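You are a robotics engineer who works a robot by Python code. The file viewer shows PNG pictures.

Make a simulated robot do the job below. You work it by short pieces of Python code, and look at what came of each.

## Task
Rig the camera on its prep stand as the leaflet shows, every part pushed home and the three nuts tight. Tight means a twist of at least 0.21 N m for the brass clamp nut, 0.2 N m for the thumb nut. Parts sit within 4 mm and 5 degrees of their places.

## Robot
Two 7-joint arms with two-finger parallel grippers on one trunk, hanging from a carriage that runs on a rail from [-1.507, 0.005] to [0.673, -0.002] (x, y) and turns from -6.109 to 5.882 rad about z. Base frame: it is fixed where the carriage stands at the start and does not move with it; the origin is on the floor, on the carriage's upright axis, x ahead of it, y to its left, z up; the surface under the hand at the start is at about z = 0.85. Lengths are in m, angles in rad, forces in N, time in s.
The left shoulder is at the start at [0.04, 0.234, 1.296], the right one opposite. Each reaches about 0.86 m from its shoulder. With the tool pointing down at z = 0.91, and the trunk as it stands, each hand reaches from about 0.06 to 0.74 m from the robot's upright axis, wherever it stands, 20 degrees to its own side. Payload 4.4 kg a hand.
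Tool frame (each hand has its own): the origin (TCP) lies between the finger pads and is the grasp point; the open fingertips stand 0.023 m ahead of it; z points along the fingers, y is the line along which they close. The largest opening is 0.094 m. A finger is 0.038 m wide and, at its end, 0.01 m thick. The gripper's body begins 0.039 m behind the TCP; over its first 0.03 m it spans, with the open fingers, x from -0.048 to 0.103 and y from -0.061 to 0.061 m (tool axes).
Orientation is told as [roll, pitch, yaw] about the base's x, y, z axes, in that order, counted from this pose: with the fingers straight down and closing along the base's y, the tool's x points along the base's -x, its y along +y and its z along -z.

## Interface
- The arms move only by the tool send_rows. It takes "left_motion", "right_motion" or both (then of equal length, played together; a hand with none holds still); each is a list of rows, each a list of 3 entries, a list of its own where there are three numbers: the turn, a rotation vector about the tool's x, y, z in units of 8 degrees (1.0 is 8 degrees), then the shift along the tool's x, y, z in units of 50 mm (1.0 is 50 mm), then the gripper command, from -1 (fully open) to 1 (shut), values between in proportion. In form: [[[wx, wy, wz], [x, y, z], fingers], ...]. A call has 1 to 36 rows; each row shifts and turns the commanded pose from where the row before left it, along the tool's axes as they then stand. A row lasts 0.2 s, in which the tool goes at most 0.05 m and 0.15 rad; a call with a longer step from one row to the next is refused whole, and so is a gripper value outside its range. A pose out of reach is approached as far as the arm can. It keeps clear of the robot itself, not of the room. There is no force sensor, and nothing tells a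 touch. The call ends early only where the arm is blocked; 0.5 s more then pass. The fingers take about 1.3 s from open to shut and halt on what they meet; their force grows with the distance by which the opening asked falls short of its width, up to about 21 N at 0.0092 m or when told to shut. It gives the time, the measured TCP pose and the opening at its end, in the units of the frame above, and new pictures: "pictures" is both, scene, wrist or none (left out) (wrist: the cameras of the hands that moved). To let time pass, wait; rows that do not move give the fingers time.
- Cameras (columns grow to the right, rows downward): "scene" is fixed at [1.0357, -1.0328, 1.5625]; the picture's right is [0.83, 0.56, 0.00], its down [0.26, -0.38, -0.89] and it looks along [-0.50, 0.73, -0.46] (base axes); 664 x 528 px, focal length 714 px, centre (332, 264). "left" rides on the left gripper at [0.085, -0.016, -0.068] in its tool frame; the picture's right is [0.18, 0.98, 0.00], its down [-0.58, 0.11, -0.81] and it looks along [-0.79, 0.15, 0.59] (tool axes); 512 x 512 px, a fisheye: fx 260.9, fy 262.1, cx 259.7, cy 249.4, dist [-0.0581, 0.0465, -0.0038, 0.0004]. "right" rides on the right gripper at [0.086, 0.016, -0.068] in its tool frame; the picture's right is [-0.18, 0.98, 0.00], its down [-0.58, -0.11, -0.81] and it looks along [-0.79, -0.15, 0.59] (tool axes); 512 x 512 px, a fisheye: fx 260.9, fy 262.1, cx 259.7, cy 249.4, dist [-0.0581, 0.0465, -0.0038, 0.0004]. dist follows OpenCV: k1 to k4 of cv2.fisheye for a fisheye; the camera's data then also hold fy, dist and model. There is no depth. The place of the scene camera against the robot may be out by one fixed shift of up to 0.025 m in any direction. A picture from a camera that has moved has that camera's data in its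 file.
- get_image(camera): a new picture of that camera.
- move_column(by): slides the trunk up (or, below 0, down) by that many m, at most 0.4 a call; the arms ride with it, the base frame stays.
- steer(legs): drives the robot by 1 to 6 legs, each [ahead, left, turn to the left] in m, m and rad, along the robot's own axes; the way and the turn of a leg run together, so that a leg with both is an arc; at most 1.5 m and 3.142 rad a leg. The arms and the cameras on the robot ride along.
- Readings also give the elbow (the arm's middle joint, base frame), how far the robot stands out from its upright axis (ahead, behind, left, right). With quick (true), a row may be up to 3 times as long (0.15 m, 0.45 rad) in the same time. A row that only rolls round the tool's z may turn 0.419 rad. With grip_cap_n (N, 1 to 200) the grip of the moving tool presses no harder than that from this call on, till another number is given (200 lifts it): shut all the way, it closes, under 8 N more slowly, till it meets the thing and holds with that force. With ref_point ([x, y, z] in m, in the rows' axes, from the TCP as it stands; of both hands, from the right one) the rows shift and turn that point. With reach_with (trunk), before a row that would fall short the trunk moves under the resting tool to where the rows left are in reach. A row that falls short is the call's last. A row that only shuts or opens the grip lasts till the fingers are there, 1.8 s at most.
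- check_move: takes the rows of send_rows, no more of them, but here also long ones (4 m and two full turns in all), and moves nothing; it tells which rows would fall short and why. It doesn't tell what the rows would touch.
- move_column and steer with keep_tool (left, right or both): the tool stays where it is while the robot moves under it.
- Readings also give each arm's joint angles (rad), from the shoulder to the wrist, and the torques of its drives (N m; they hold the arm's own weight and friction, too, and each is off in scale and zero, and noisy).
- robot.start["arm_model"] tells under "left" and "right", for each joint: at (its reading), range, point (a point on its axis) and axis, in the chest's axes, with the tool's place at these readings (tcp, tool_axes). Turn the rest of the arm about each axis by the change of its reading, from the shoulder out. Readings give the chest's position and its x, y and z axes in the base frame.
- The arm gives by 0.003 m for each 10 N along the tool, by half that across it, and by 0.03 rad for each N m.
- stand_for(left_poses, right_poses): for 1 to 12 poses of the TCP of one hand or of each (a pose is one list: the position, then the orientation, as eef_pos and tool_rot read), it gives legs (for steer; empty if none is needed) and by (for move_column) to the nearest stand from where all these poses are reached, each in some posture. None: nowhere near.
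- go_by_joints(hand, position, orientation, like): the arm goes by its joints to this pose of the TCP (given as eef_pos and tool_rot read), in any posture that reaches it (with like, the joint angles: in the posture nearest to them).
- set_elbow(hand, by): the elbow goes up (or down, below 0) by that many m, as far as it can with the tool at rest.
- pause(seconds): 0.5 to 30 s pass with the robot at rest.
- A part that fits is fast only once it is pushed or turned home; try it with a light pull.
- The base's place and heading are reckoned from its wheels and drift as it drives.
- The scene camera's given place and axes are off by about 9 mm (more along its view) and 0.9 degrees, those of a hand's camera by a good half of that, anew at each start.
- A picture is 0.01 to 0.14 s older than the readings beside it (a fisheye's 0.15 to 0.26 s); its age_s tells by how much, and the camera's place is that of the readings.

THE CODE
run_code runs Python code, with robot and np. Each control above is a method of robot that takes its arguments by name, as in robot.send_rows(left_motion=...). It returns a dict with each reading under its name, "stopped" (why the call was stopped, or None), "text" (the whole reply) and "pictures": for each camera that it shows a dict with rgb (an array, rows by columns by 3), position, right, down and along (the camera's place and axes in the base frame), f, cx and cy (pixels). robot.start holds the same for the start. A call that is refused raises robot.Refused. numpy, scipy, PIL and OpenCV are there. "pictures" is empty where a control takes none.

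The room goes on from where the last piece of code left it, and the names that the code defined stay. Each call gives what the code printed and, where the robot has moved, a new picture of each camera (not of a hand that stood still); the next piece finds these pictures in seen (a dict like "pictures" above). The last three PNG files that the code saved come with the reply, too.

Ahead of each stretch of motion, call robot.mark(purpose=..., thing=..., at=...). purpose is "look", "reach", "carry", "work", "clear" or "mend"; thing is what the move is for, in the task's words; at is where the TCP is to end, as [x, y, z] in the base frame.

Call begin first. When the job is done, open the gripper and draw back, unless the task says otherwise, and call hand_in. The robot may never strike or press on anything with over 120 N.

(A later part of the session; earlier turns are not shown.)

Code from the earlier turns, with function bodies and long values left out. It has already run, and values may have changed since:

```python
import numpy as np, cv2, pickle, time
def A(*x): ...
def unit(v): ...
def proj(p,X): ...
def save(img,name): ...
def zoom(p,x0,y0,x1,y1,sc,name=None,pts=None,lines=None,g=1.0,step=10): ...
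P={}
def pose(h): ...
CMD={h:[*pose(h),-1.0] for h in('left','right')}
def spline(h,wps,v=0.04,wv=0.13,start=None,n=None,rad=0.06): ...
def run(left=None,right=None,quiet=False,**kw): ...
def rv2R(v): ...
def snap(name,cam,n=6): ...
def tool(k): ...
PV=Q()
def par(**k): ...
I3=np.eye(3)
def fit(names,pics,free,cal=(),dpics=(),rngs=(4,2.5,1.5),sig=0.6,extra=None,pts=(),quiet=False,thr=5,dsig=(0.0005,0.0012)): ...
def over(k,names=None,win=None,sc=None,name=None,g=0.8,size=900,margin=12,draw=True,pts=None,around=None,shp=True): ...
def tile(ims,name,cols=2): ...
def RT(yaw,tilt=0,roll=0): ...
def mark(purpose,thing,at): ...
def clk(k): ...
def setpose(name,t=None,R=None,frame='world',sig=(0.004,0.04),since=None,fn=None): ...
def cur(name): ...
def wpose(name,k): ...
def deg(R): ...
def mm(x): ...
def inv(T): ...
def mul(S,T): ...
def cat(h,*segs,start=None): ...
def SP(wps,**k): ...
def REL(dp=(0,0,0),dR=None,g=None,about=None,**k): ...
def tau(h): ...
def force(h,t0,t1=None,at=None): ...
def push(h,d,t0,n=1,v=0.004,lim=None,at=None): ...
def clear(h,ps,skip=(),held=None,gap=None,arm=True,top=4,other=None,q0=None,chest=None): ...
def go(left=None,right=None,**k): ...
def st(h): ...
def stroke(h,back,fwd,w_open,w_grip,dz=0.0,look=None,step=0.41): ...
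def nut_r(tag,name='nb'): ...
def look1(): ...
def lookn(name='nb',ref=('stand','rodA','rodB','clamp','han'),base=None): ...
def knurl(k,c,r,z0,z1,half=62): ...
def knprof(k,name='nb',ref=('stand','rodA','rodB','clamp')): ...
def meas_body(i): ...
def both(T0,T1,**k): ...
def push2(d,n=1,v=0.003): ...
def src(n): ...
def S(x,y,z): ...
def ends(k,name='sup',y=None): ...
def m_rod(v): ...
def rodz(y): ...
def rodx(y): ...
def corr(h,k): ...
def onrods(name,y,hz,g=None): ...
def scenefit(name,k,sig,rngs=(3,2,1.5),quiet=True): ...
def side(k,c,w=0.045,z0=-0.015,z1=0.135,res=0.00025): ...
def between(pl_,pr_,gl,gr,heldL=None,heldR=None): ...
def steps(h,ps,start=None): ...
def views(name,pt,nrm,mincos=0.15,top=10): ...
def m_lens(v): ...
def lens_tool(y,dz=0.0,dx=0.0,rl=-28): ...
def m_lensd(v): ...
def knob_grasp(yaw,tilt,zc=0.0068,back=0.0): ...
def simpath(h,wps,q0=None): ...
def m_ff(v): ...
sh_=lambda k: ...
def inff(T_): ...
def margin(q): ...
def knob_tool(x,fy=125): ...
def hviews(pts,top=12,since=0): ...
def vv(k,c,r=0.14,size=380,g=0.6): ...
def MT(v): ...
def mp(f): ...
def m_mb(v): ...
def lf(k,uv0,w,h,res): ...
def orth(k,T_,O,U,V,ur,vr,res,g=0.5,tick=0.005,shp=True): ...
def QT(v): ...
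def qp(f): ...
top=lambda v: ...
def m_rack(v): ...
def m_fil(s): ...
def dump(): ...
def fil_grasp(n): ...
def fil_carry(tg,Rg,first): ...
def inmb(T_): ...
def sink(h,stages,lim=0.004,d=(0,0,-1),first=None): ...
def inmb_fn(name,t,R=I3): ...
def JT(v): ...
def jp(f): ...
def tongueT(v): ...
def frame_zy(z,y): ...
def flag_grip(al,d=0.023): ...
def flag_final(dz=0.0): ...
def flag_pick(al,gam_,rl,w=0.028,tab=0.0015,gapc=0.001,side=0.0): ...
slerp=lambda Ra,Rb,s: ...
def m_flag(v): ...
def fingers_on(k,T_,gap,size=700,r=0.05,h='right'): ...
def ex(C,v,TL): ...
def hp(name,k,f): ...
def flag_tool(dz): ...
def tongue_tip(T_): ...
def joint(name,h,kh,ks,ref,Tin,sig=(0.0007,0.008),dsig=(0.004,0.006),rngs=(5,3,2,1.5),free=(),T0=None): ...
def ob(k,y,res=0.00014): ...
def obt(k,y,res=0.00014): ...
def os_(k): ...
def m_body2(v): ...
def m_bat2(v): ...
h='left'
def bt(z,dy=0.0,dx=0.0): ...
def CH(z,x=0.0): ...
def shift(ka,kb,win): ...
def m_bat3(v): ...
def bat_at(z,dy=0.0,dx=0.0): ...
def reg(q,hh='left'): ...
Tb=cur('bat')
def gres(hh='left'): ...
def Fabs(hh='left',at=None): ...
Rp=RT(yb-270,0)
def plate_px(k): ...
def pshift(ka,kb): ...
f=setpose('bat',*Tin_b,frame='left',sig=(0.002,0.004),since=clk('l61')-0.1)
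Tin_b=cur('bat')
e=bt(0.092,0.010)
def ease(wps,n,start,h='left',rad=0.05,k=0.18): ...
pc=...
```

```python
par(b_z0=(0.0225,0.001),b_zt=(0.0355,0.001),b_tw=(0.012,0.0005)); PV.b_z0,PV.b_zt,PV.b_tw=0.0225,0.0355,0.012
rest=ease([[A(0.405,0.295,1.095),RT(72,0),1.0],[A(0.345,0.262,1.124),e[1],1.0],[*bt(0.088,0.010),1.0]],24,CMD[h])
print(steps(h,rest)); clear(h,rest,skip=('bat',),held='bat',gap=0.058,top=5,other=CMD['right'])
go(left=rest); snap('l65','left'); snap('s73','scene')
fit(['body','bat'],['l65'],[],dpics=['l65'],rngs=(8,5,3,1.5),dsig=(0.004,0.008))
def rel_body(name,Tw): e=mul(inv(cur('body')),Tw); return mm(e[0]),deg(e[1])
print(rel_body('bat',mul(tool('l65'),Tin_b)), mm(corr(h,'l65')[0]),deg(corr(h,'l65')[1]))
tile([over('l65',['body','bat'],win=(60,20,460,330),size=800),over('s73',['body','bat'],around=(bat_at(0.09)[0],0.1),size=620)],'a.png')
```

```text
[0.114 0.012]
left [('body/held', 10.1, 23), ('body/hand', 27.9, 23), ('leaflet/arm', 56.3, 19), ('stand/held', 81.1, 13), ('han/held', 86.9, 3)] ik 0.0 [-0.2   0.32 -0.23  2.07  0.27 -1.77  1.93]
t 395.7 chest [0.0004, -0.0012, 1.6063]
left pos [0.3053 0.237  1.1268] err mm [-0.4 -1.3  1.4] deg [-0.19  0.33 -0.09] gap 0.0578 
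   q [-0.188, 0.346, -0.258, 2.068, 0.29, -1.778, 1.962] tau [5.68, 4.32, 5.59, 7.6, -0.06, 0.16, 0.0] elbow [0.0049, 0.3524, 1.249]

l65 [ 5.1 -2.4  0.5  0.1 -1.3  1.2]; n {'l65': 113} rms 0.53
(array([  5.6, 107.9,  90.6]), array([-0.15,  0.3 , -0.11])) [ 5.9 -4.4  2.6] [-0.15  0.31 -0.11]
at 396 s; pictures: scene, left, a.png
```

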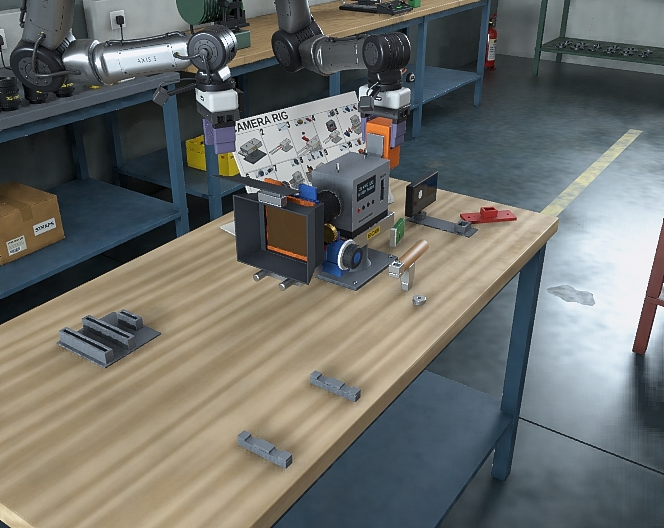

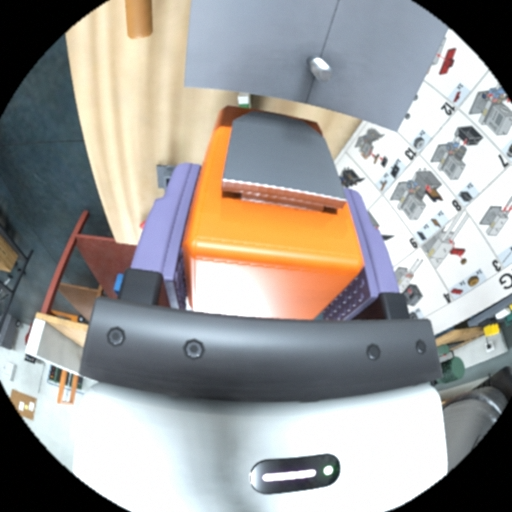

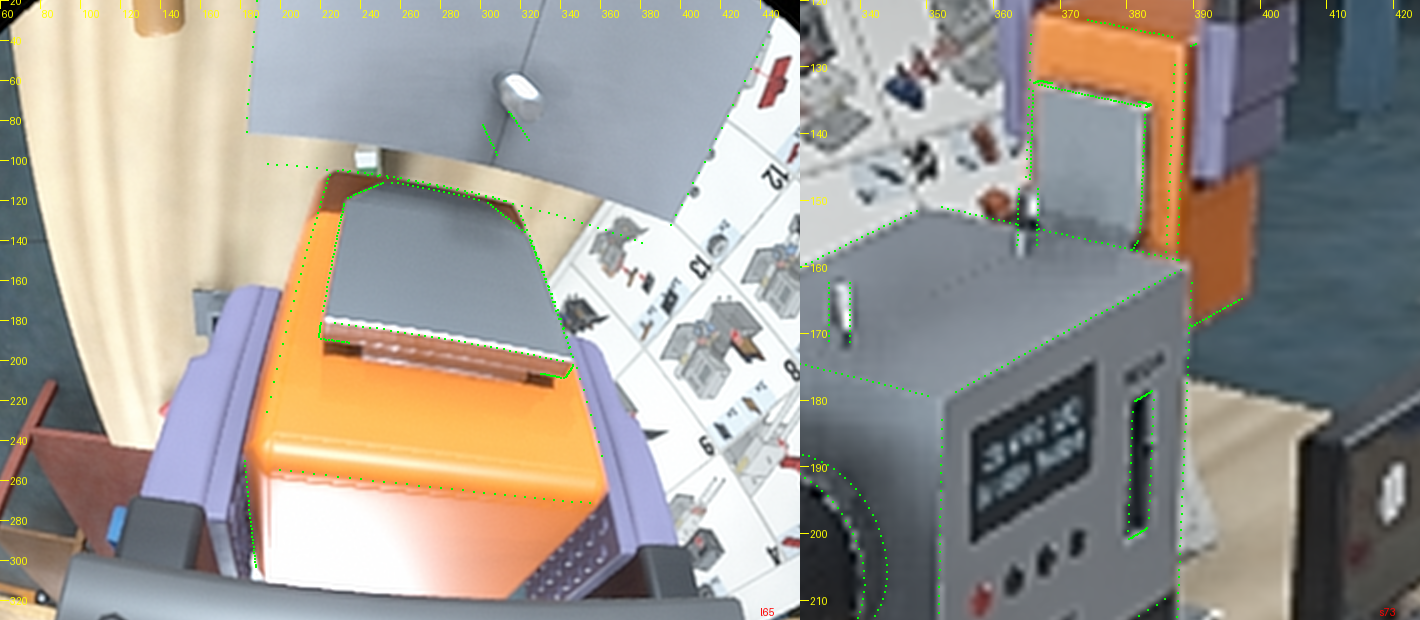

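```python
pts=[('l65',hp('body','l65',lambda v:(v.c_w,v.c_l,v.c_h)),A(182.5,85.5),1),('l65',hp('body','l65',lambda v:(-v.c_w,v.c_l,v.c_h)),A(396,131),1),('l65',hp('body','l65',lambda v:(0,v.c_s2,v.c_h+v.c_sh)),A(320,64),2)]
fit(['body','bat'],['l65'],[],dpics=['l65'],rngs=(1,1.5,4,3,1.5),dsig=(0.005,0.008),pts=pts)
print(rel_body('bat',mul(tool('l65'),Tin_b)), mm(corr(h,'l65')[0]),deg(corr(h,'l65')[1]))
Tw,ims=joint('bat','left','l65','s73',['body'],Tin_b,rngs=(3,2,1.5),dsig=(0.005,0.008)); print(rel_body('bat',Tw))
tile([over('l65',['body','bat'],win=(60,20,460,330),size=800),ims[1]],'a.png')
```

```text
l65 [  4.7   6.1  -0.7 -10.4  -6.5  -3.6]; n {'l65': 122} rms 0.76
(array([  5.4, 115.7,  89.4]), array([-0.75,  0.  , -0.39])) [5.5 4.2 1.4] [-0.75  0.01 -0.39]
bat5_x=-0.8(0.5) bat5_y=0.7(0.3) bat5_z=-0.7(0.4) bat5_rx=18.4(6.1) bat5_ry=2.6(6.3) bat5_rz=-3.1(4.6)
l65 [ 4.3  5.6 -1.9  2.5  2.8 -3.8]; n {'l65': 117, 's73': 227} rms 0.48
(array([  4.6, 116.4,  88.6]), array([ 0.31,  0.17, -0.57]))
at 396 s; pictures: a.png
```

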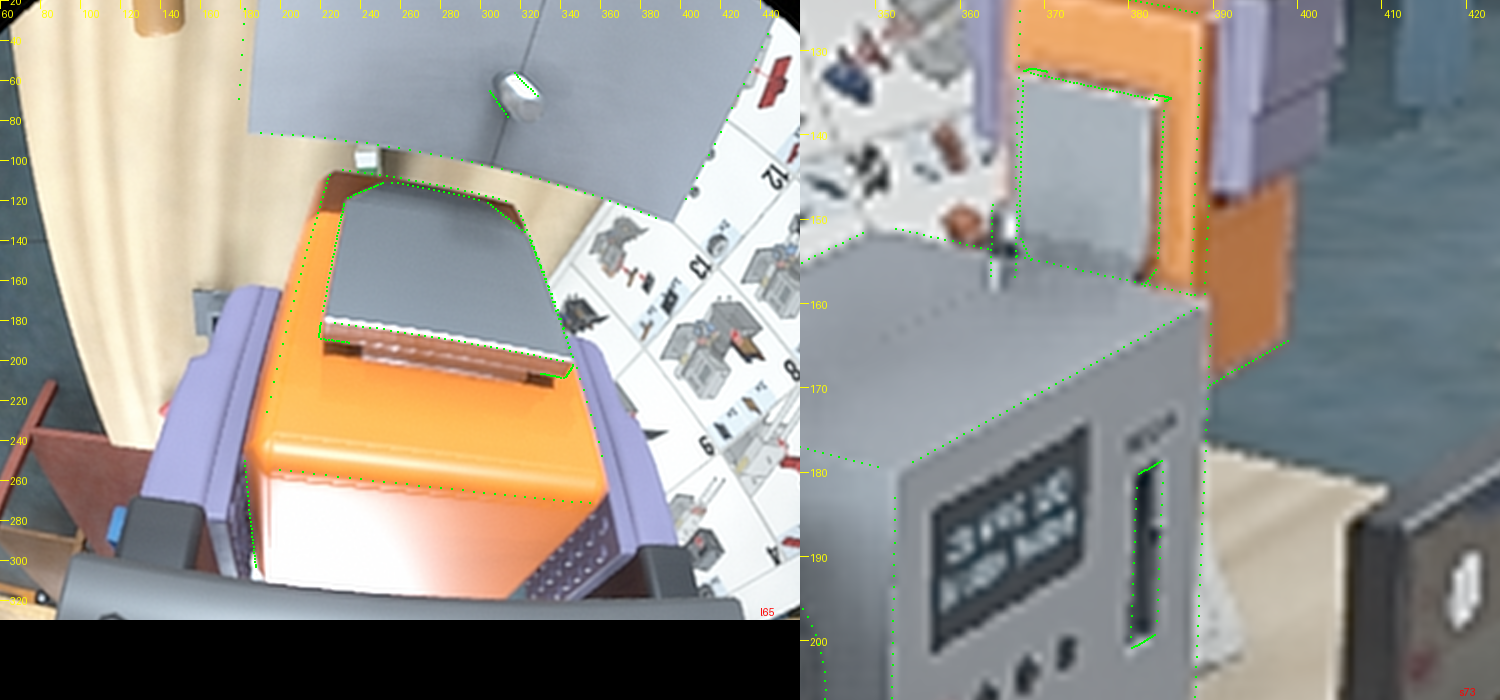

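```python
p_=P['l65']
tile([zoom(p_,165,0,215,100,8),zoom(p_,290,0,350,110,7),zoom(p_,380,20,460,145,6),zoom(P['s73'],358,118,402,172,14)],'a.png',4)
print(P['l65'].get('d'), [k for k in P['l65'].keys()])
```

```text
[ 0.0043  0.0056 -0.0019  0.0025  0.0028 -0.0038] ['position', 'right', 'down', 'along', 'f', 'cx', 'cy', 'fy', 'dist', 'model', 'age_s', 'rgb', 'cam', 'st', 'nom', 'tool', 'cmd', 'M', 'sm', 'd']
at 396 s; pictures: a.png
```

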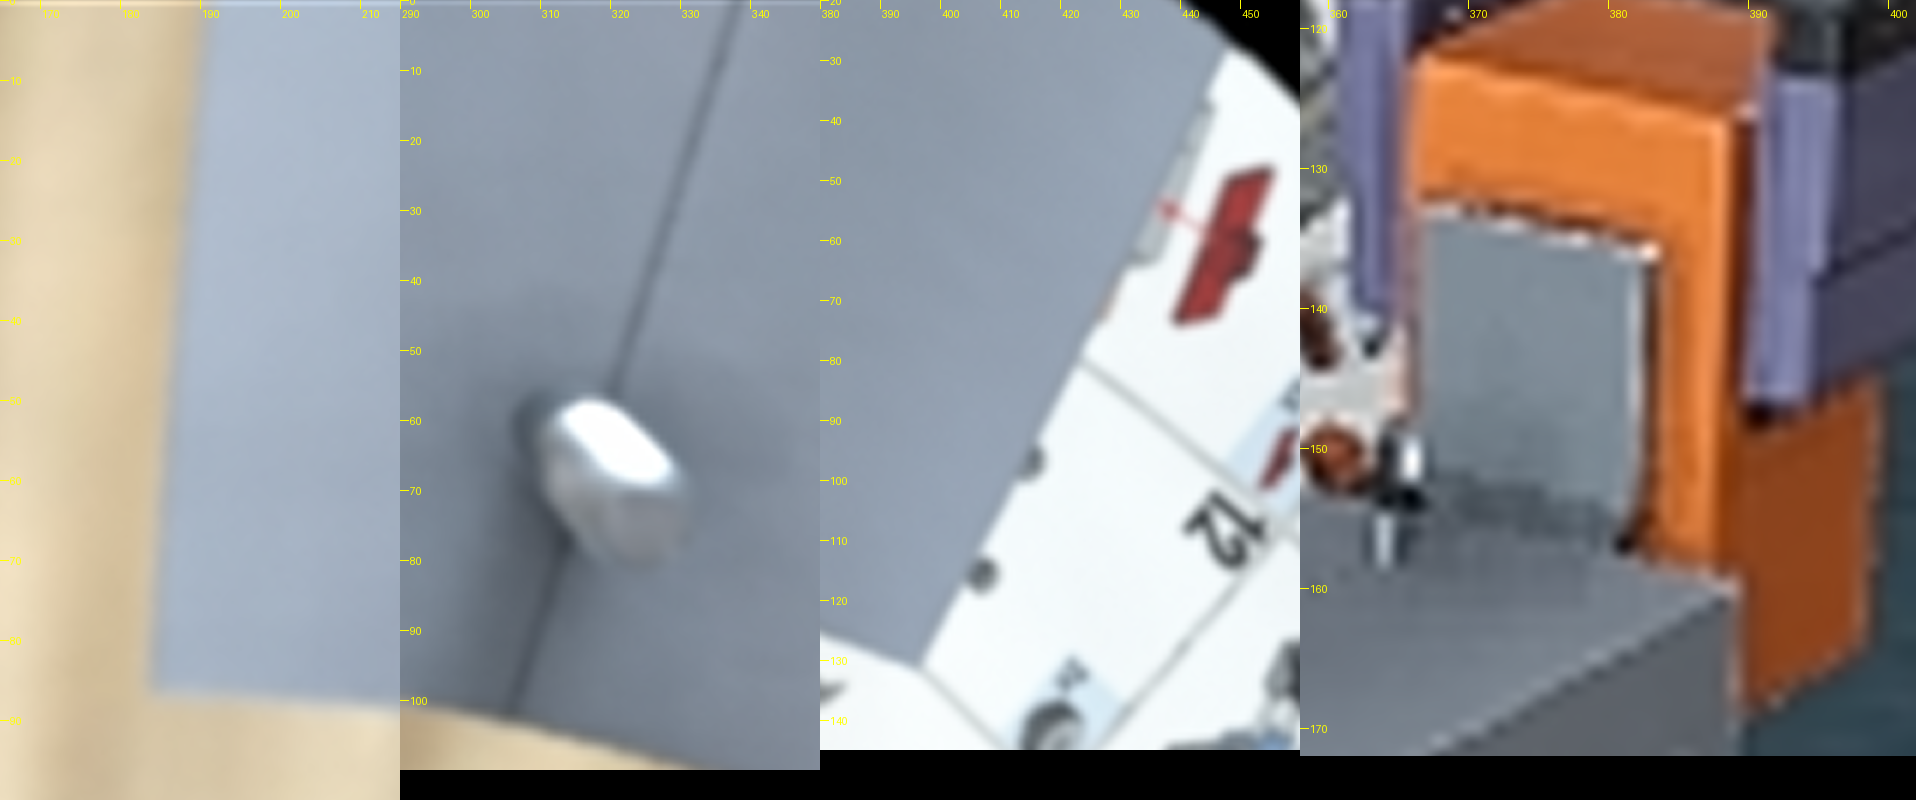

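```python
from scipy.optimize import least_squares
def pnp(k,T0,pairs,lines=(),sr=0.01,st_=0.01):
    p=P[k]
    def f(x):
        t=T0[0]+x[:3]; R=rv2R(x[3:])@T0[1]; r=[]
        for X,uv,s in pairs: r+=list((proj(p,t+R@np.asarray(X))-uv)/s)
        for X0,X1,uv,s in lines:
            L=np.array([proj(p,t+R@(np.asarray(X0)*(1-a)+np.asarray(X1)*a)) for a in np.linspace(0,1,60)]); i=np.argmin(np.linalg.norm(L-uv,axis=1)); i=min(i,58)
            d=unit(L[i+1]-L[i]); w=np.asarray(uv)-L[i]; r.append((d[0]*w[1]-d[1]*w[0])/s)
        return np.concatenate([r,x[:3]/st_,x[3:]/sr])
    o=least_squares(f,np.zeros(6),x_scale=0.001,diff_step=None); print('res',np.round(o.fun[:-6],1),'d',np.round(o.x*1000,1))
    return T0[0]+o.x[:3],rv2R(o.x[3:])@T0[1]
v=PV; w_,l_,h_=v.c_w,v.c_l,v.c_h
pairs=[((w_,l_,h_),A(183.4,86.3),0.5),((-w_,l_,h_),A(396.5,131),0.5),((0,v.c_s2,h_+v.c_sh),A(323,73.5),1.5),((0,v.c_s2,h_),A(317.5,64),1.5)]
lines=[((w_,l_,h_),(w_,0,h_),A(192,1),0.5),((-w_,l_,h_),(-w_,0,h_),A(447.5,29),0.5),((-w_,l_,h_),(w_,l_,h_),A(305.5,102.5),0.5)]
for sr in(0.003,0.01,0.05):
    TBx=pnp('l65',cur('body'),pairs,lines,sr=sr); e_=mul(inv(TBx),mul(tool('l65'),Tin_b)); print(sr,mm(e_[0]),deg(e_[1]))
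Ts=scenefit('bat','s73',(0.004,0.004)); print(rel_body('bat',Ts))
```

```text
res [ 1.7 -1.2 -0.2  0.7  1.8  1.7 -2.6 -1.3  1.4  0.1  0.3] d [-1.6  0.7 -2.7  0.9 -0.5  0.9]
0.003 [  6.1 115.4  90.8] [-0.06  0.57 -0.46]
res [ 1.7 -1.   0.1  0.8  2.   1.6 -2.6 -1.3  1.4  0.4  0.4] d [-1.5  1.1 -2.8  4.3 -1.8  1. ]
0.01 [  6.1 115.3  90.5] [-0.25  0.64 -0.46]
res [ 1.5 -1.   0.2  0.9  2.2  1.4 -2.5 -1.3  1.3  0.5  0.4] d [-1.3  1.5 -2.9  7.3 -3.2  0.4]
0.05 [  6.  115.3  90.3] [-0.43  0.72 -0.43]
(array([  2.2, 114.2,  88.2]), array([ 0.03,  0.54, -0.43]))
at 396 s; pictures: none, as the robot has not moved
```

```python
Rc=rv2R(np.radians(A(0.1,-0.45,0.45)))
pl=mul(mul(CMD[h][:2],Tin_b),(A(0,-0.032,0.04),I3))[0]
go(left=cat(h,REL((-0.0055,-0.0112,-0.009),Rc,about=pl,v=0.008)),quiet=True); t0=tau(h); st(h); print(Fabs())
snap('l66','left'); snap('s74','scene')
tile([zoom(P['l66'],150,0,460,215,3),zoom(P['s74'],350,118,402,172,12)],'a.png',2)
fit(['body','bat'],['l66'],[],dpics=['l66'],rngs=(1,),dsig=(0.005,0.008),pts=[],quiet=True) if False else None
print(mm(pose(h)[0]))
```

```text
z [ 300.7  225.5 1117.6] err [ 1.  -1.5  1.1] [-0.01  0.38  0.1 ] F [0. 0. 0.] q7 1.977 tau7 0.05 gap 0.0578 t 396.7
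[ 0.9  2.1 -2.7]
[ 300.7  225.5 1117.6]
at 397 s; pictures: scene, left, a.png
```

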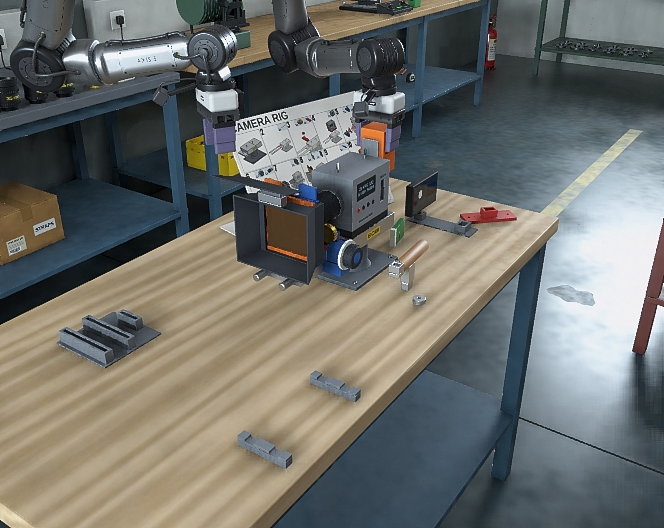

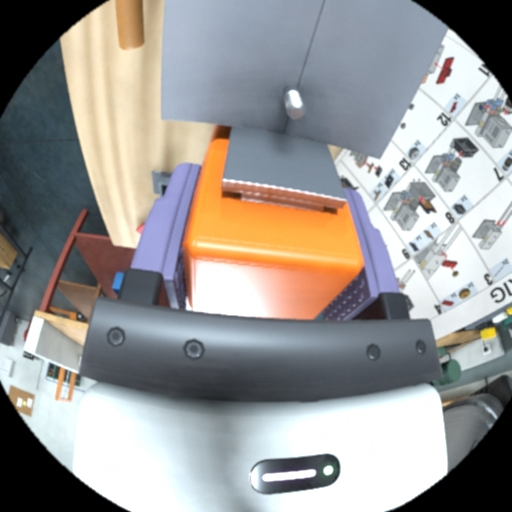

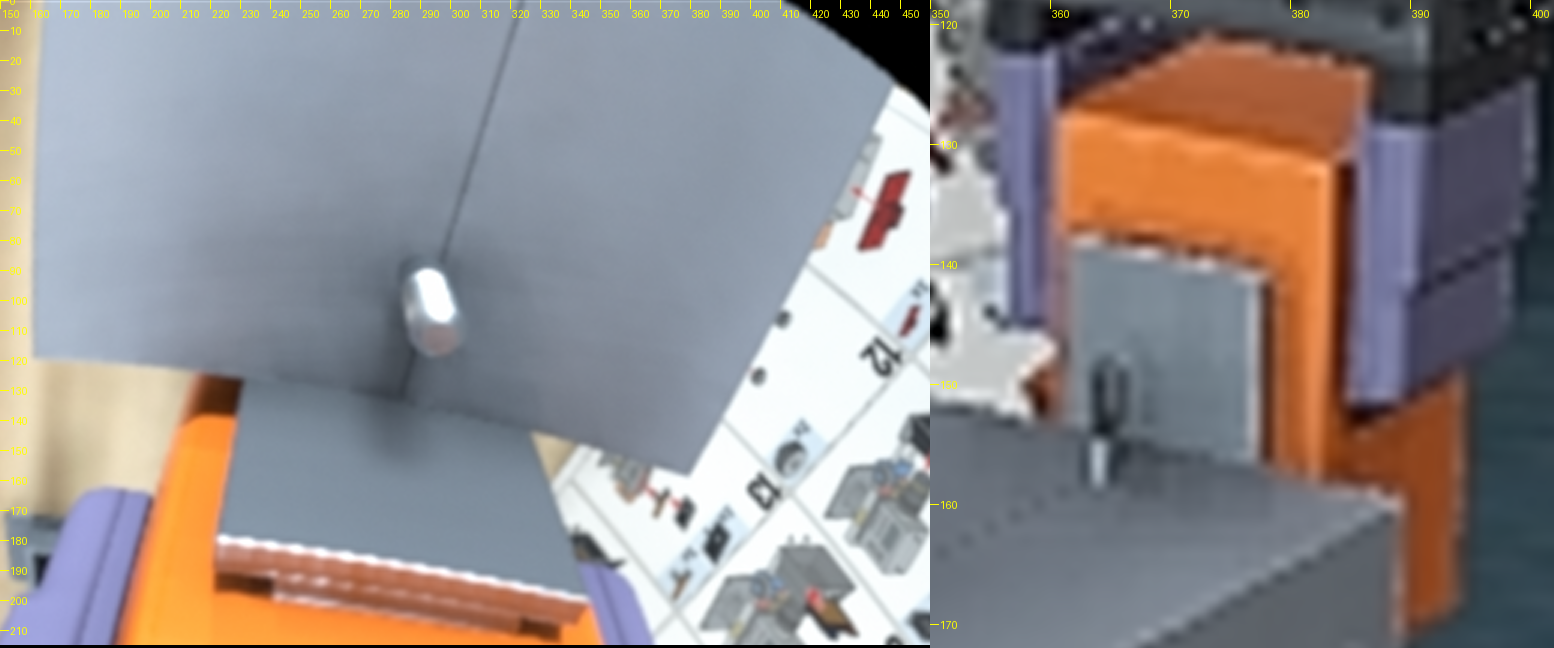

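```python
pairs=[((w_,l_,h_),A(160.7,118.8),0.5),((-w_,l_,h_),A(379.7,158.3),0.5),((0,v.c_s2,h_+v.c_sh),A(295.5,111),1.5)]
lines=[((w_,l_,h_),(w_,0,h_),A(164.3,1),0.5),((-w_,l_,h_),(-w_,0,h_),A(448,29),0.5),((-w_,l_,h_),(w_,l_,h_),A(283,133),0.5),((-w_,l_,h_),(w_,l_,h_),A(230.7,126),0.5)]
for sr in(0.003,0.02):
    TBx=pnp('l66',cur('body'),pairs,lines,sr=sr); e_=mul(inv(TBx),mul(tool('l66'),Tin_b)); print(sr,mm(e_[0]),deg(e_[1]))
Ts=scenefit('bat','s74',(0.004,0.004)); print(rel_body('bat',Ts))
TBx=pnp('l66',cur('body'),pairs,lines,sr=0.004)
save(orth('l66',TBx,(0,0,h_),(1,0,0),(0,1,0),(-0.055,0.055),(0.035,0.095),0.0001),'a.png')
```

```text
res [-0.4 -0.4 -0.1  1.7  0.7  2.1 -0.   0.6  0.8 -2.5] d [-1.8 -3.5 -1.4 -0.1 -1.6  4.1]
0.003 [ -1.4 103.2  81.9] [0.17 0.04 0.14]
res [ 0.   0.2  0.3  1.   0.9  2.3  0.3  0.8  0.6 -2.3] d [-1.4 -3.8 -1.3 -2.7 -4.1  6.5]
0.02 [ -1.3 103.3  82. ] [0.32 0.18 0.  ]
(array([ -1.8, 100.9,  81.2]), array([ 0.17, -0.05,  0.36]))
res [-0.2 -0.2  0.1  1.5  0.8  2.2  0.1  0.7  0.8 -2.4] d [-1.7 -3.5 -1.4 -0.4 -2.1  4.9]
at 397 s; pictures: a.png
```

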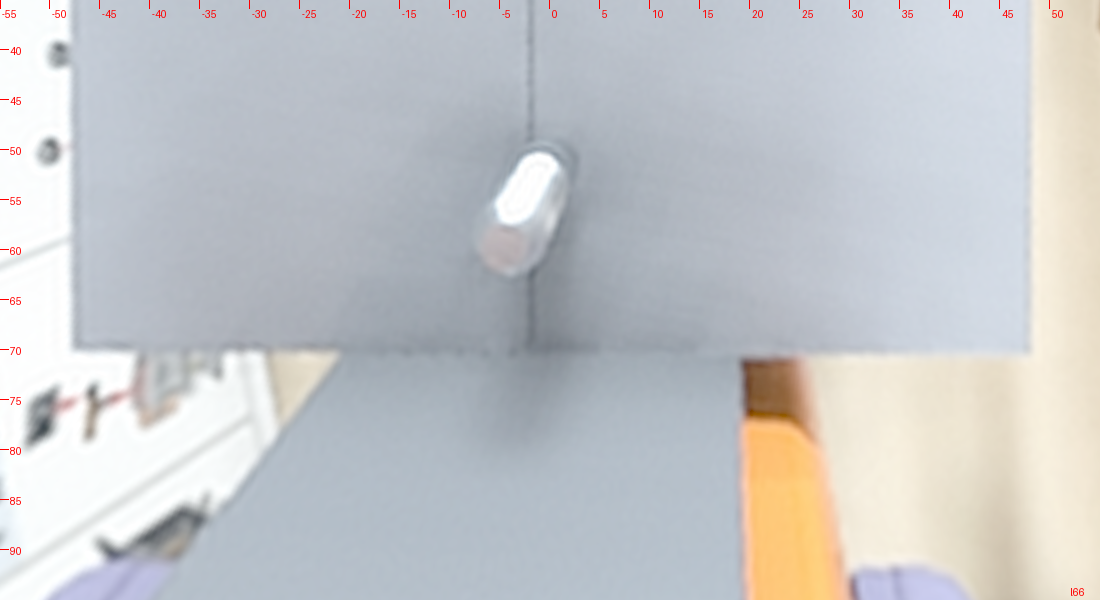

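```python
mark('work','battery',CMD[h][0]+A(0,0,-0.068))
run(left=cat(h,REL((0.001,-0.0012,-0.007),v=0.008)),quiet=True); st(h)
ok=sink(h,[(0.006,0.006),(0.006,0.006),(0.006,0.006),(0.008,0.008)],lim=0.003); print(ok)
snap('l67','left'); snap('s75','scene')
```

```text
z [ 301.3  225.9 1112.8] err [0.6 0.1 3.3] [ 0.22  0.38 -0.08] F [-0.5  4.4  2.3] q7 1.976 tau7 0.03 gap 0.0578 t 397.3
z [ 301.3  225.7 1106.7] err [ 0.6 -0.1  3.2] [ 0.22  0.44 -0.08] F [-1.3  3.6  1.6] q7 1.972 tau7 0.01 gap 0.0578 t 397.8
z [ 301.9  226.  1100.3] err [1.2 0.2 2.8] [ 0.22  0.38 -0.08] F [-0.3  3.1  1.6] q7 1.969 tau7 0.02 gap 0.0578 t 398.4
z [ 301.9  225.8 1094. ] err [ 1.2 -0.   2.5] [0.22 0.38 0.04] F [-0.6  3.   2.8] q7 1.965 tau7 0.03 gap 0.0578 t 399.0
z [ 302.3  226.  1085.2] err [1.6 0.2 1.7] [0.28 0.44 0.04] F [-1.1  3.7  1.8] q7 1.96 tau7 -0.02 gap 0.0578 t 399.6
True
at 400 s; pictures: scene, left
```

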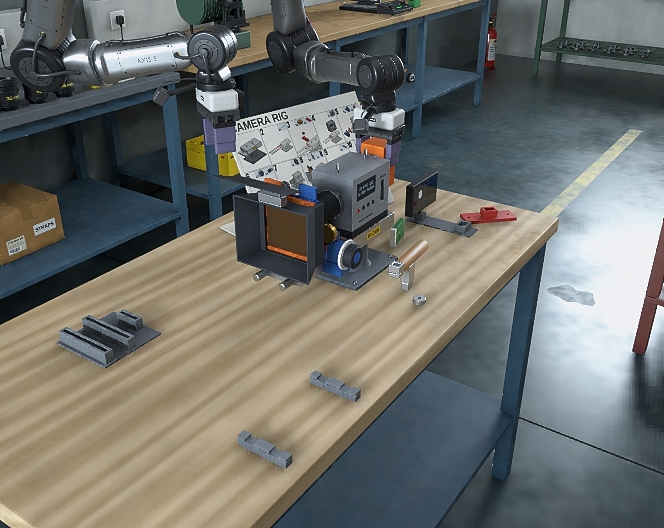

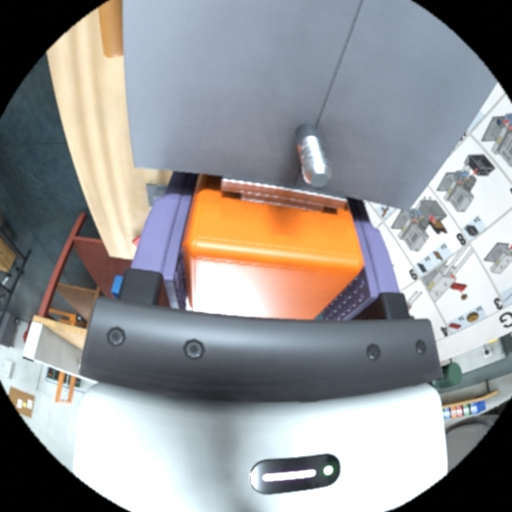

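```python
run(left=cat(h,REL((0.0003,0.0008,-0.028),v=0.014)),quiet=True); st(h)
push(h,(0,0,-0.003),t0,n=6,v=0.004,lim=14)
snap('l68','left'); snap('s76','scene')
Ts=scenefit('bat','s76',(0.004,0.004)); print(rel_body('bat',Ts)); print(pshift('l65','l68') if False else '')
save(over('s76',['body','bat'],around=(bat_at(0.05)[0],0.11),size=700),'a.png')
```

```text
z [ 303.   225.5 1056.5] err [ 2.  -1.1  1. ] [ 0.22  0.38 -0.08] F [-1.2  3.8  2.8] q7 1.955 tau7 0.04 gap 0.0578 t 400.6
pos [ 302.1  225.7 1055.5] err [ 1.1 -0.9  3. ] [0.22 0.38 0.04] F [-0.8  4.2  3.7] gap 0.0578
pos [ 302.3  225.8 1055.2] err [ 1.3 -0.8  5.7] [-0.01  0.55 -0.08] F [-3.8  2.8  8.9] gap 0.0578
pos [ 302.3  226.1 1055. ] err [ 1.3 -0.5  8.5] [-0.29  0.49 -0.13] F [-5.6  3.9 18.4] gap 0.0578
(array([-2.4, 99.5, 15.6]), array([-0.11,  0.05,  0.29]))
at 402 s; pictures: scene, left, a.png
```

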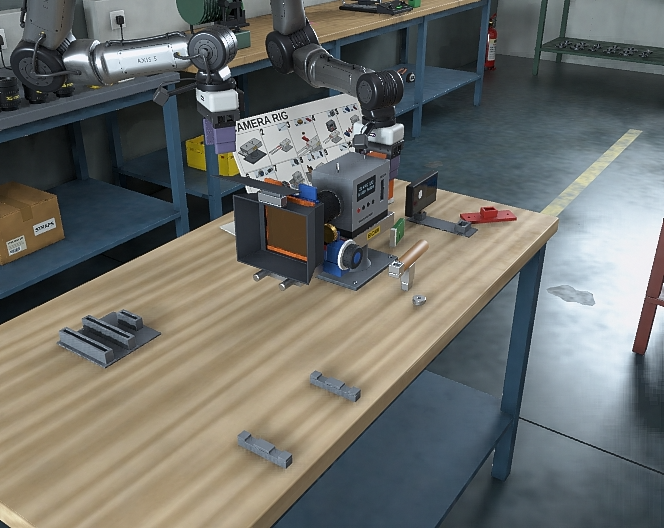

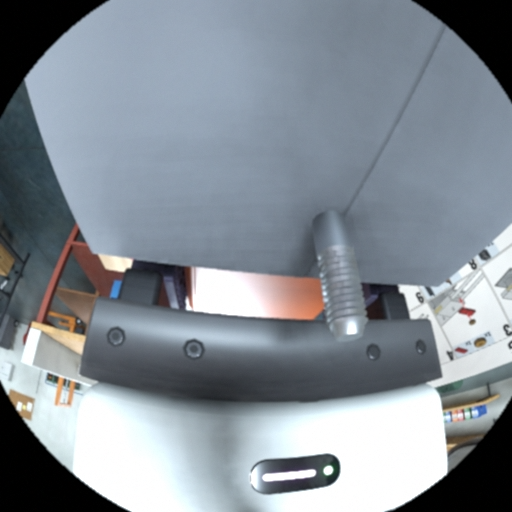

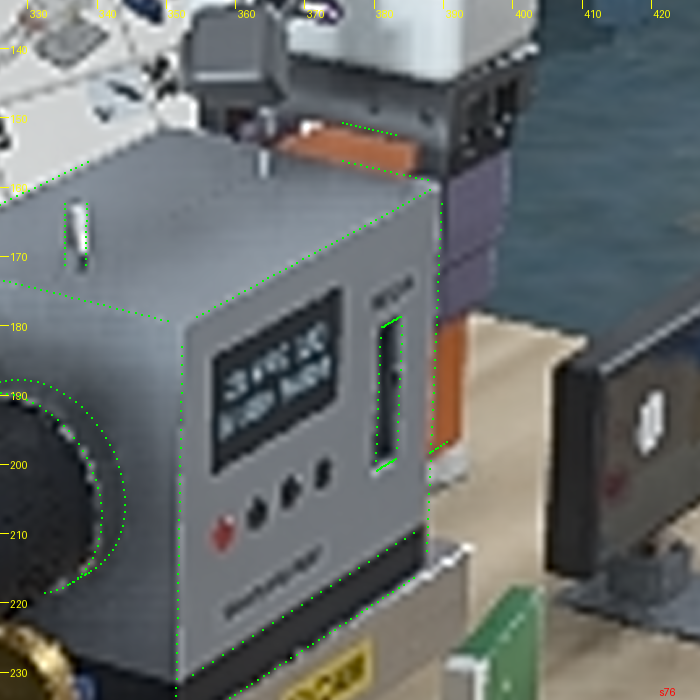

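```python
P['l68'].pop('d',None)
fit(['body'],['l68'],[],dpics=['l68'],rngs=(14,9,5,3,1.5),dsig=(0.005,0.006))
print(rel_body('bat',mul(tool('l68'),Tin_b)))
ims=[orth(k,wpose('bat',k),(-0.02,0,0),(0,-1,0),(0,0,-1),(0.0,0.05),(-0.105,0.005),0.0002) for k in('s66','s67','s69','s70','s71','s72')]
tile(ims,'a.png',6)
tile([over('l68',['body','bat'],win=(20,20,510,350),size=800),over('l67',['bat'],win=(120,120,420,330),size=600)],'b.png')
```

```text
l68 [ 2.5  2.9 -0.7  1.8  5.3 -3.1]; n {'l68': 23} rms 0.44
(array([ -0.9, 103. ,  16.9]), array([-0.01,  0.35,  0.11]))
at 402 s; pictures: a.png, b.png
```

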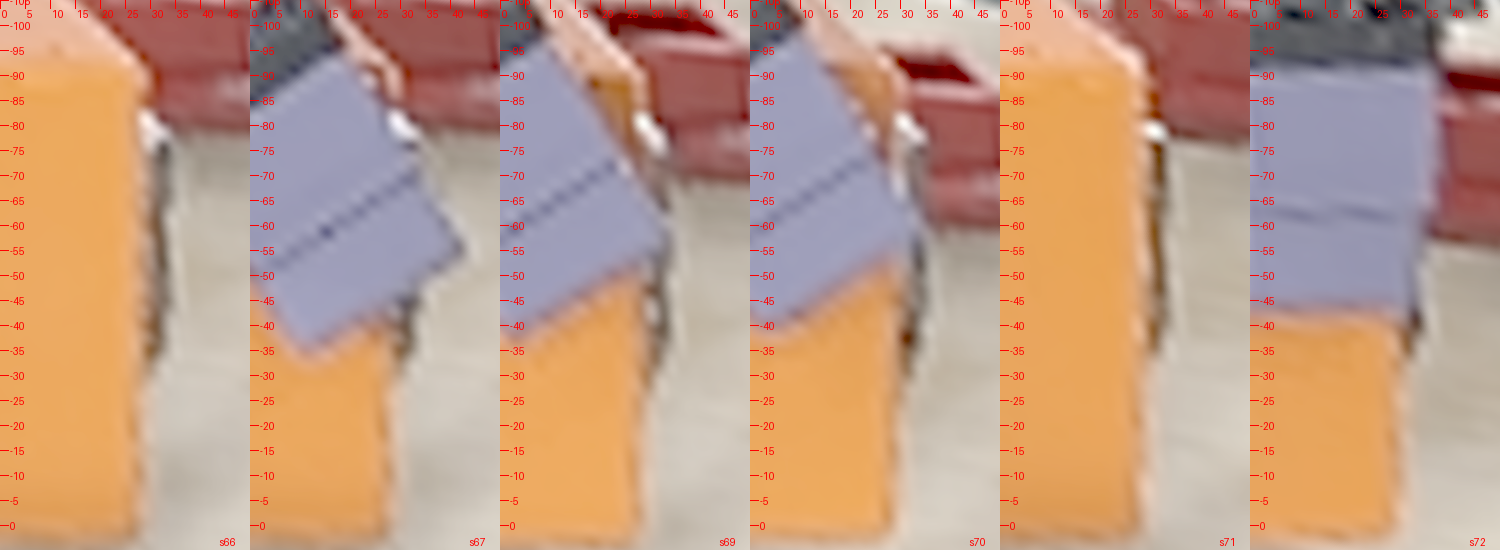

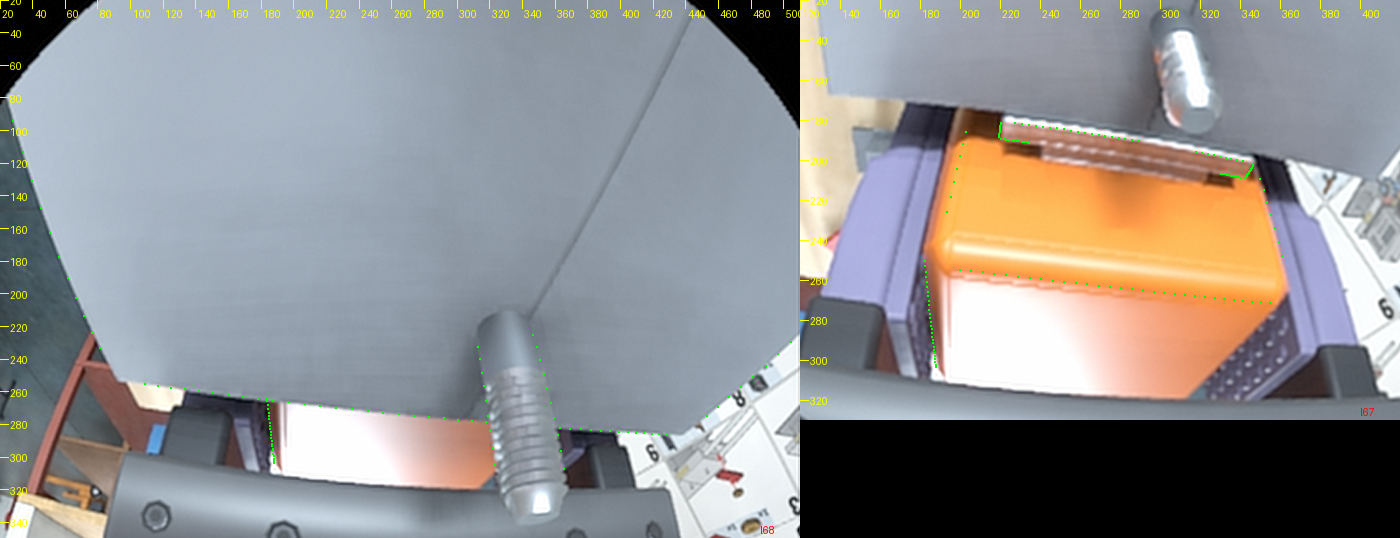

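```python
run(left=cat(h,REL((0,0,0.0075),v=0.008)),quiet=True); st(h)
push(h,(0,0,0.002),t0,n=3,v=0.004,lim=6)
snap('l69','left')
fit(['body'],['l69'],[],dpics=['l69'],rngs=(14,9,5,3,1.5),dsig=(0.005,0.006))
print(rel_body('bat',mul(tool('l69'),Tin_b)))
```

```text
z [ 301.7  226.6 1055.5] err [ 0.7 -0.   1.5] [0.17 0.44 0.04] F [0.3 3.3 0.5] q7 1.953 tau7 0.05 gap 0.0578 t 402.5
pos [ 302.6  226.3 1058.5] err [ 1.6 -0.3  2.5] [0.17 0.32 0.04] F [0.  4.  0.5] gap 0.0578
pos [ 302.6  226.3 1060. ] err [ 1.6 -0.3  2. ] [ 0.17  0.44 -0.08] F [-0.7  3.1 -0.7] gap 0.0578
pos [ 302.2  225.8 1061.2] err [ 1.2 -0.8  1.2] [ 0.17  0.44 -0.08] F [-1.1  3.  -0.2] gap 0.0578

l69 [ 0.3  4.1 -1.4 -1.2  4.4 -1.7]; n {'l69': 23} rms 0.43
(array([ -3.1, 104.5,  22.3]), array([0.28, 0.25, 0.21]))
at 404 s; pictures: scene, left
```

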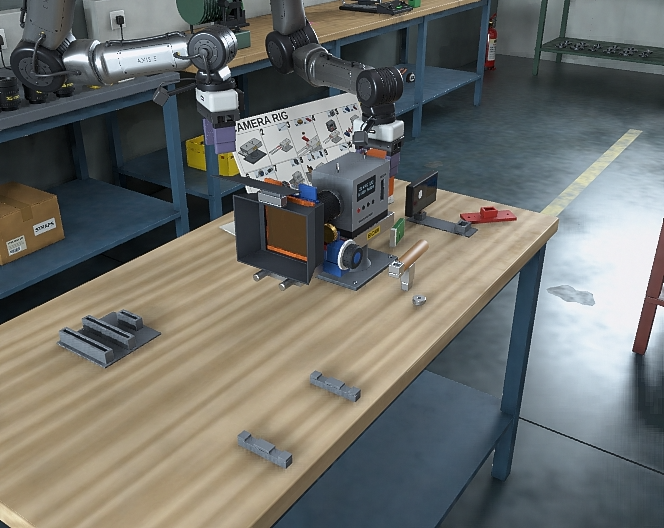

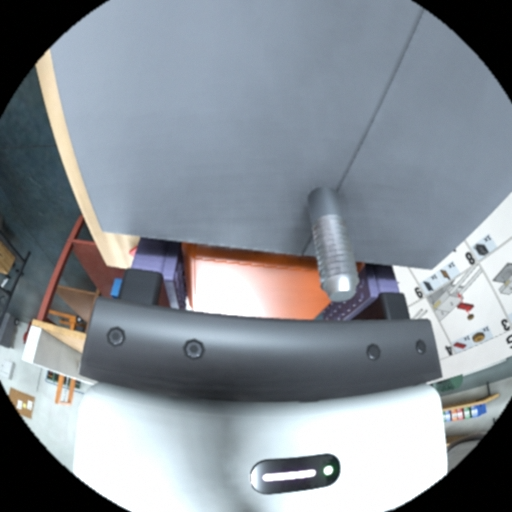

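```python
run(left=cat(h,REL((0,-0.0008,-0.0135),v=0.007)),quiet=True); st(h)
for i in range(3):
    push(h,(0,0,-0.002),t0,n=1,v=0.004)
    if force(h,t0)[2]>30: break
snap('l70','left'); snap('s77','scene')
fit(['body'],['l70'],[],dpics=['l70'],rngs=(14,9,5,3,1.5),dsig=(0.005,0.006))
print(rel_body('bat',mul(tool('l70'),Tin_b)))
c=bat_at(0.05)[0]
tile([over(k,['body','bat'],around=(c,0.08),size=600) for k in('s76','s77')]+[over(k,['body','bat'],win=(120,180,420,350),size=600) for k in('l68','l70')],'a.png')
```

```text
z [ 303.4  226.  1053.2] err [2.4 0.2 6.7] [-0.18  0.44 -0.19] F [-2.9  3.9 11.8] q7 1.944 tau7 0.02 gap 0.0578 t 404.9
pos [ 303.4  226.1 1053.1] err [2.4 0.3 8.6] [-0.18  0.44 -0.19] F [-7.3  5.3 21.1] gap 0.0578
pos [ 303.4  226.3 1053. ] err [ 2.4  0.5 10.5] [-0.35  0.44 -0.13] F [-5.6  4.9 25. ] gap 0.0578
pos [ 303.4  226.3 1053. ] err [ 2.4  0.5 12.5] [-0.35  0.44 -0.13] F [-8.7  5.7 31.8] gap 0.0578

l70 [ 2.9  3.6  0.4 -0.1  6.1 -4.4]; n {'l70': 24} rms 0.47
(array([  0. , 103.1,  16.8]), array([-0.22,  0.36,  0.  ]))
at 406 s; pictures: scene, left, a.png
```

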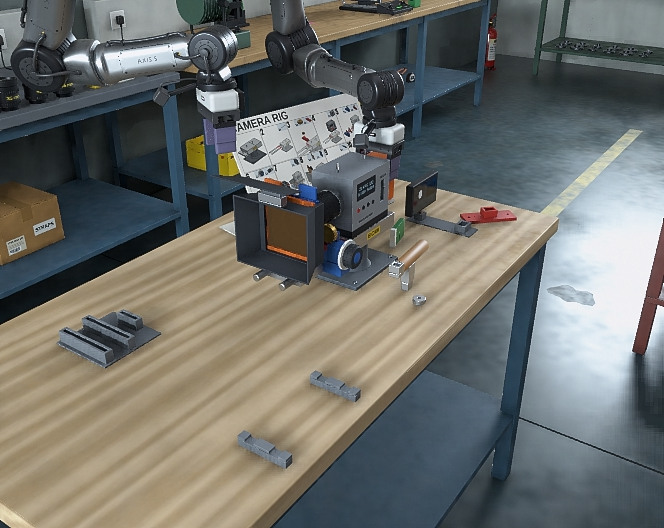

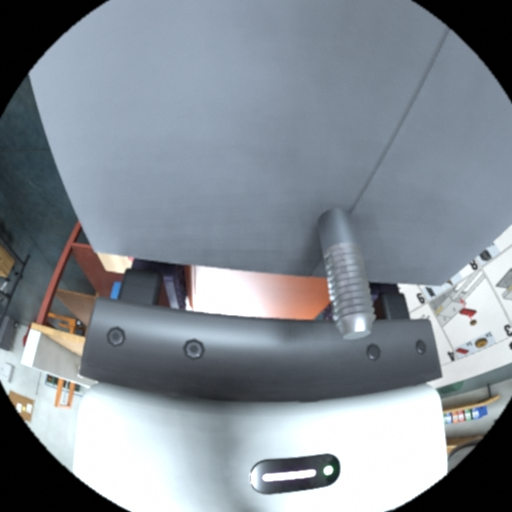

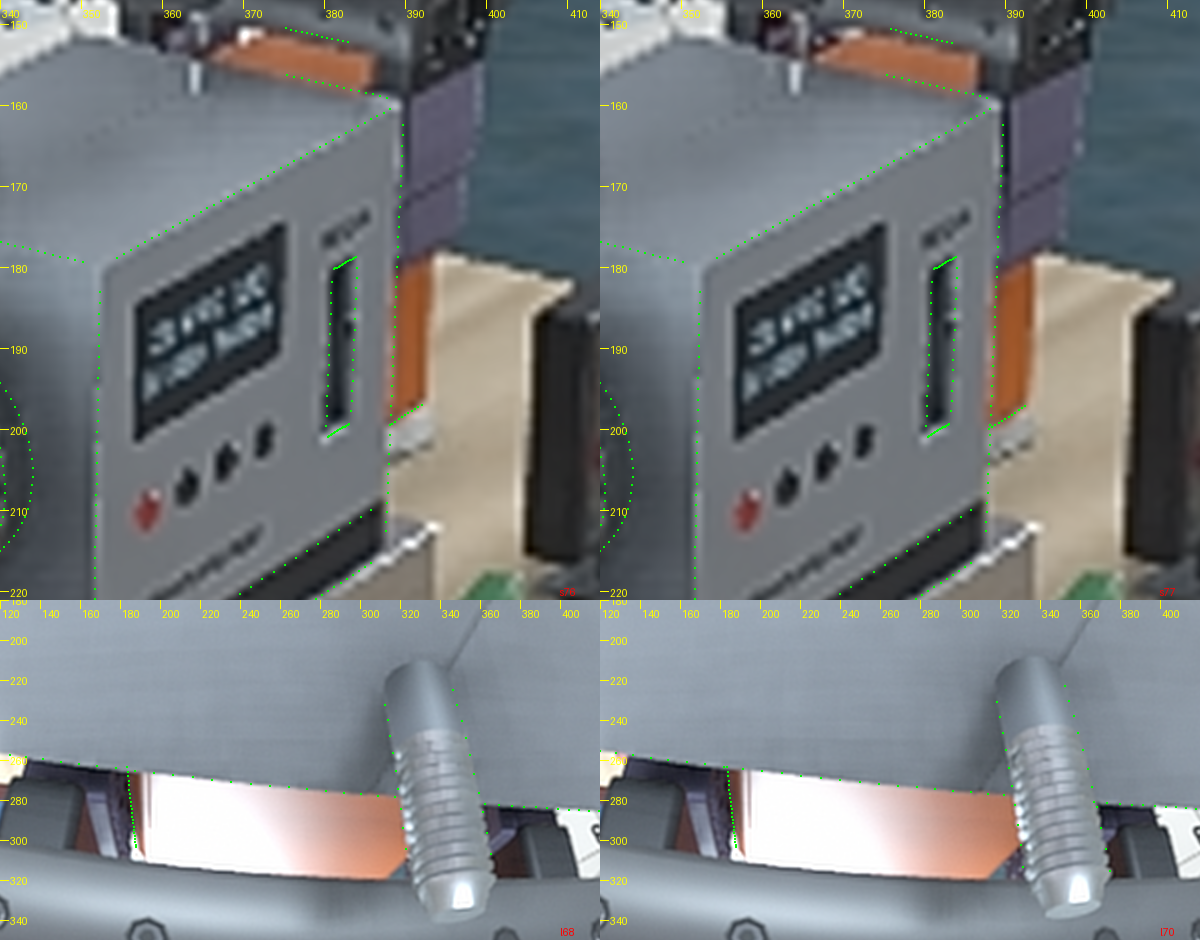

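```python
setpose('bat',*bat_at(0.0168),sig=(0.001,0.005))
cm=A(0.30,0.435,0.90); Tm_=(cm,I3)
a=views(Tm_,(0,0,0),(1,0,0),mincos=0.1,top=12); b=views(Tm_,(0,0,0.05),(0,0,1),mincos=0.3,top=10); c_=views(Tm_,(0,-0.07,0),(0,-1,0),mincos=0.3,top=10)
ks=list(dict.fromkeys(['l58','s77','l47','l50','l59','l52']+a+b+c_))[:12]
tile([vv(k,cm+A(0.02,0,0),0.12,size=380) for k in ks],'a.png',4)
```

```text
[(0.97, 'l52', 0.74), (0.97, 'l53', 0.74), (1.03, 'l59', 0.77), (1.16, 'l47', 0.8), (1.17, 'l48', 0.8), (1.31, 'l58', 0.24), (1.49, 'l49', 0.63), (1.49, 'l50', 0.63), (1.77, 't8', 0.18), (1.79, 't9', 0.17), (1.81, 't10', 0.16), (2.07, 'r56', 0.48)]
[(1.06, 'l47', 0.48), (1.07, 'l48', 0.48), (1.14, 'l58', 0.84), (1.27, 'l70', 0.5), (1.28, 'l68', 0.5), (1.28, 'l69', 0.51), (1.34, 'l49', 0.72), (1.34, 'l50', 0.72), (1.35, 'l67', 0.56), (1.4, 'l65', 0.65)]
[(1.1, 'l17', 0.69), (1.18, 'l68', 0.71), (1.18, 'l70', 0.71), (1.19, 'l69', 0.7), (1.27, 'l67', 0.67), (1.36, 'l65', 0.58), (1.37, 'l66', 0.62), (1.5, 't7', 0.9), (1.52, 't8', 0.9), (1.54, 'l31', 0.91)]
at 406 s; pictures: a.png
```

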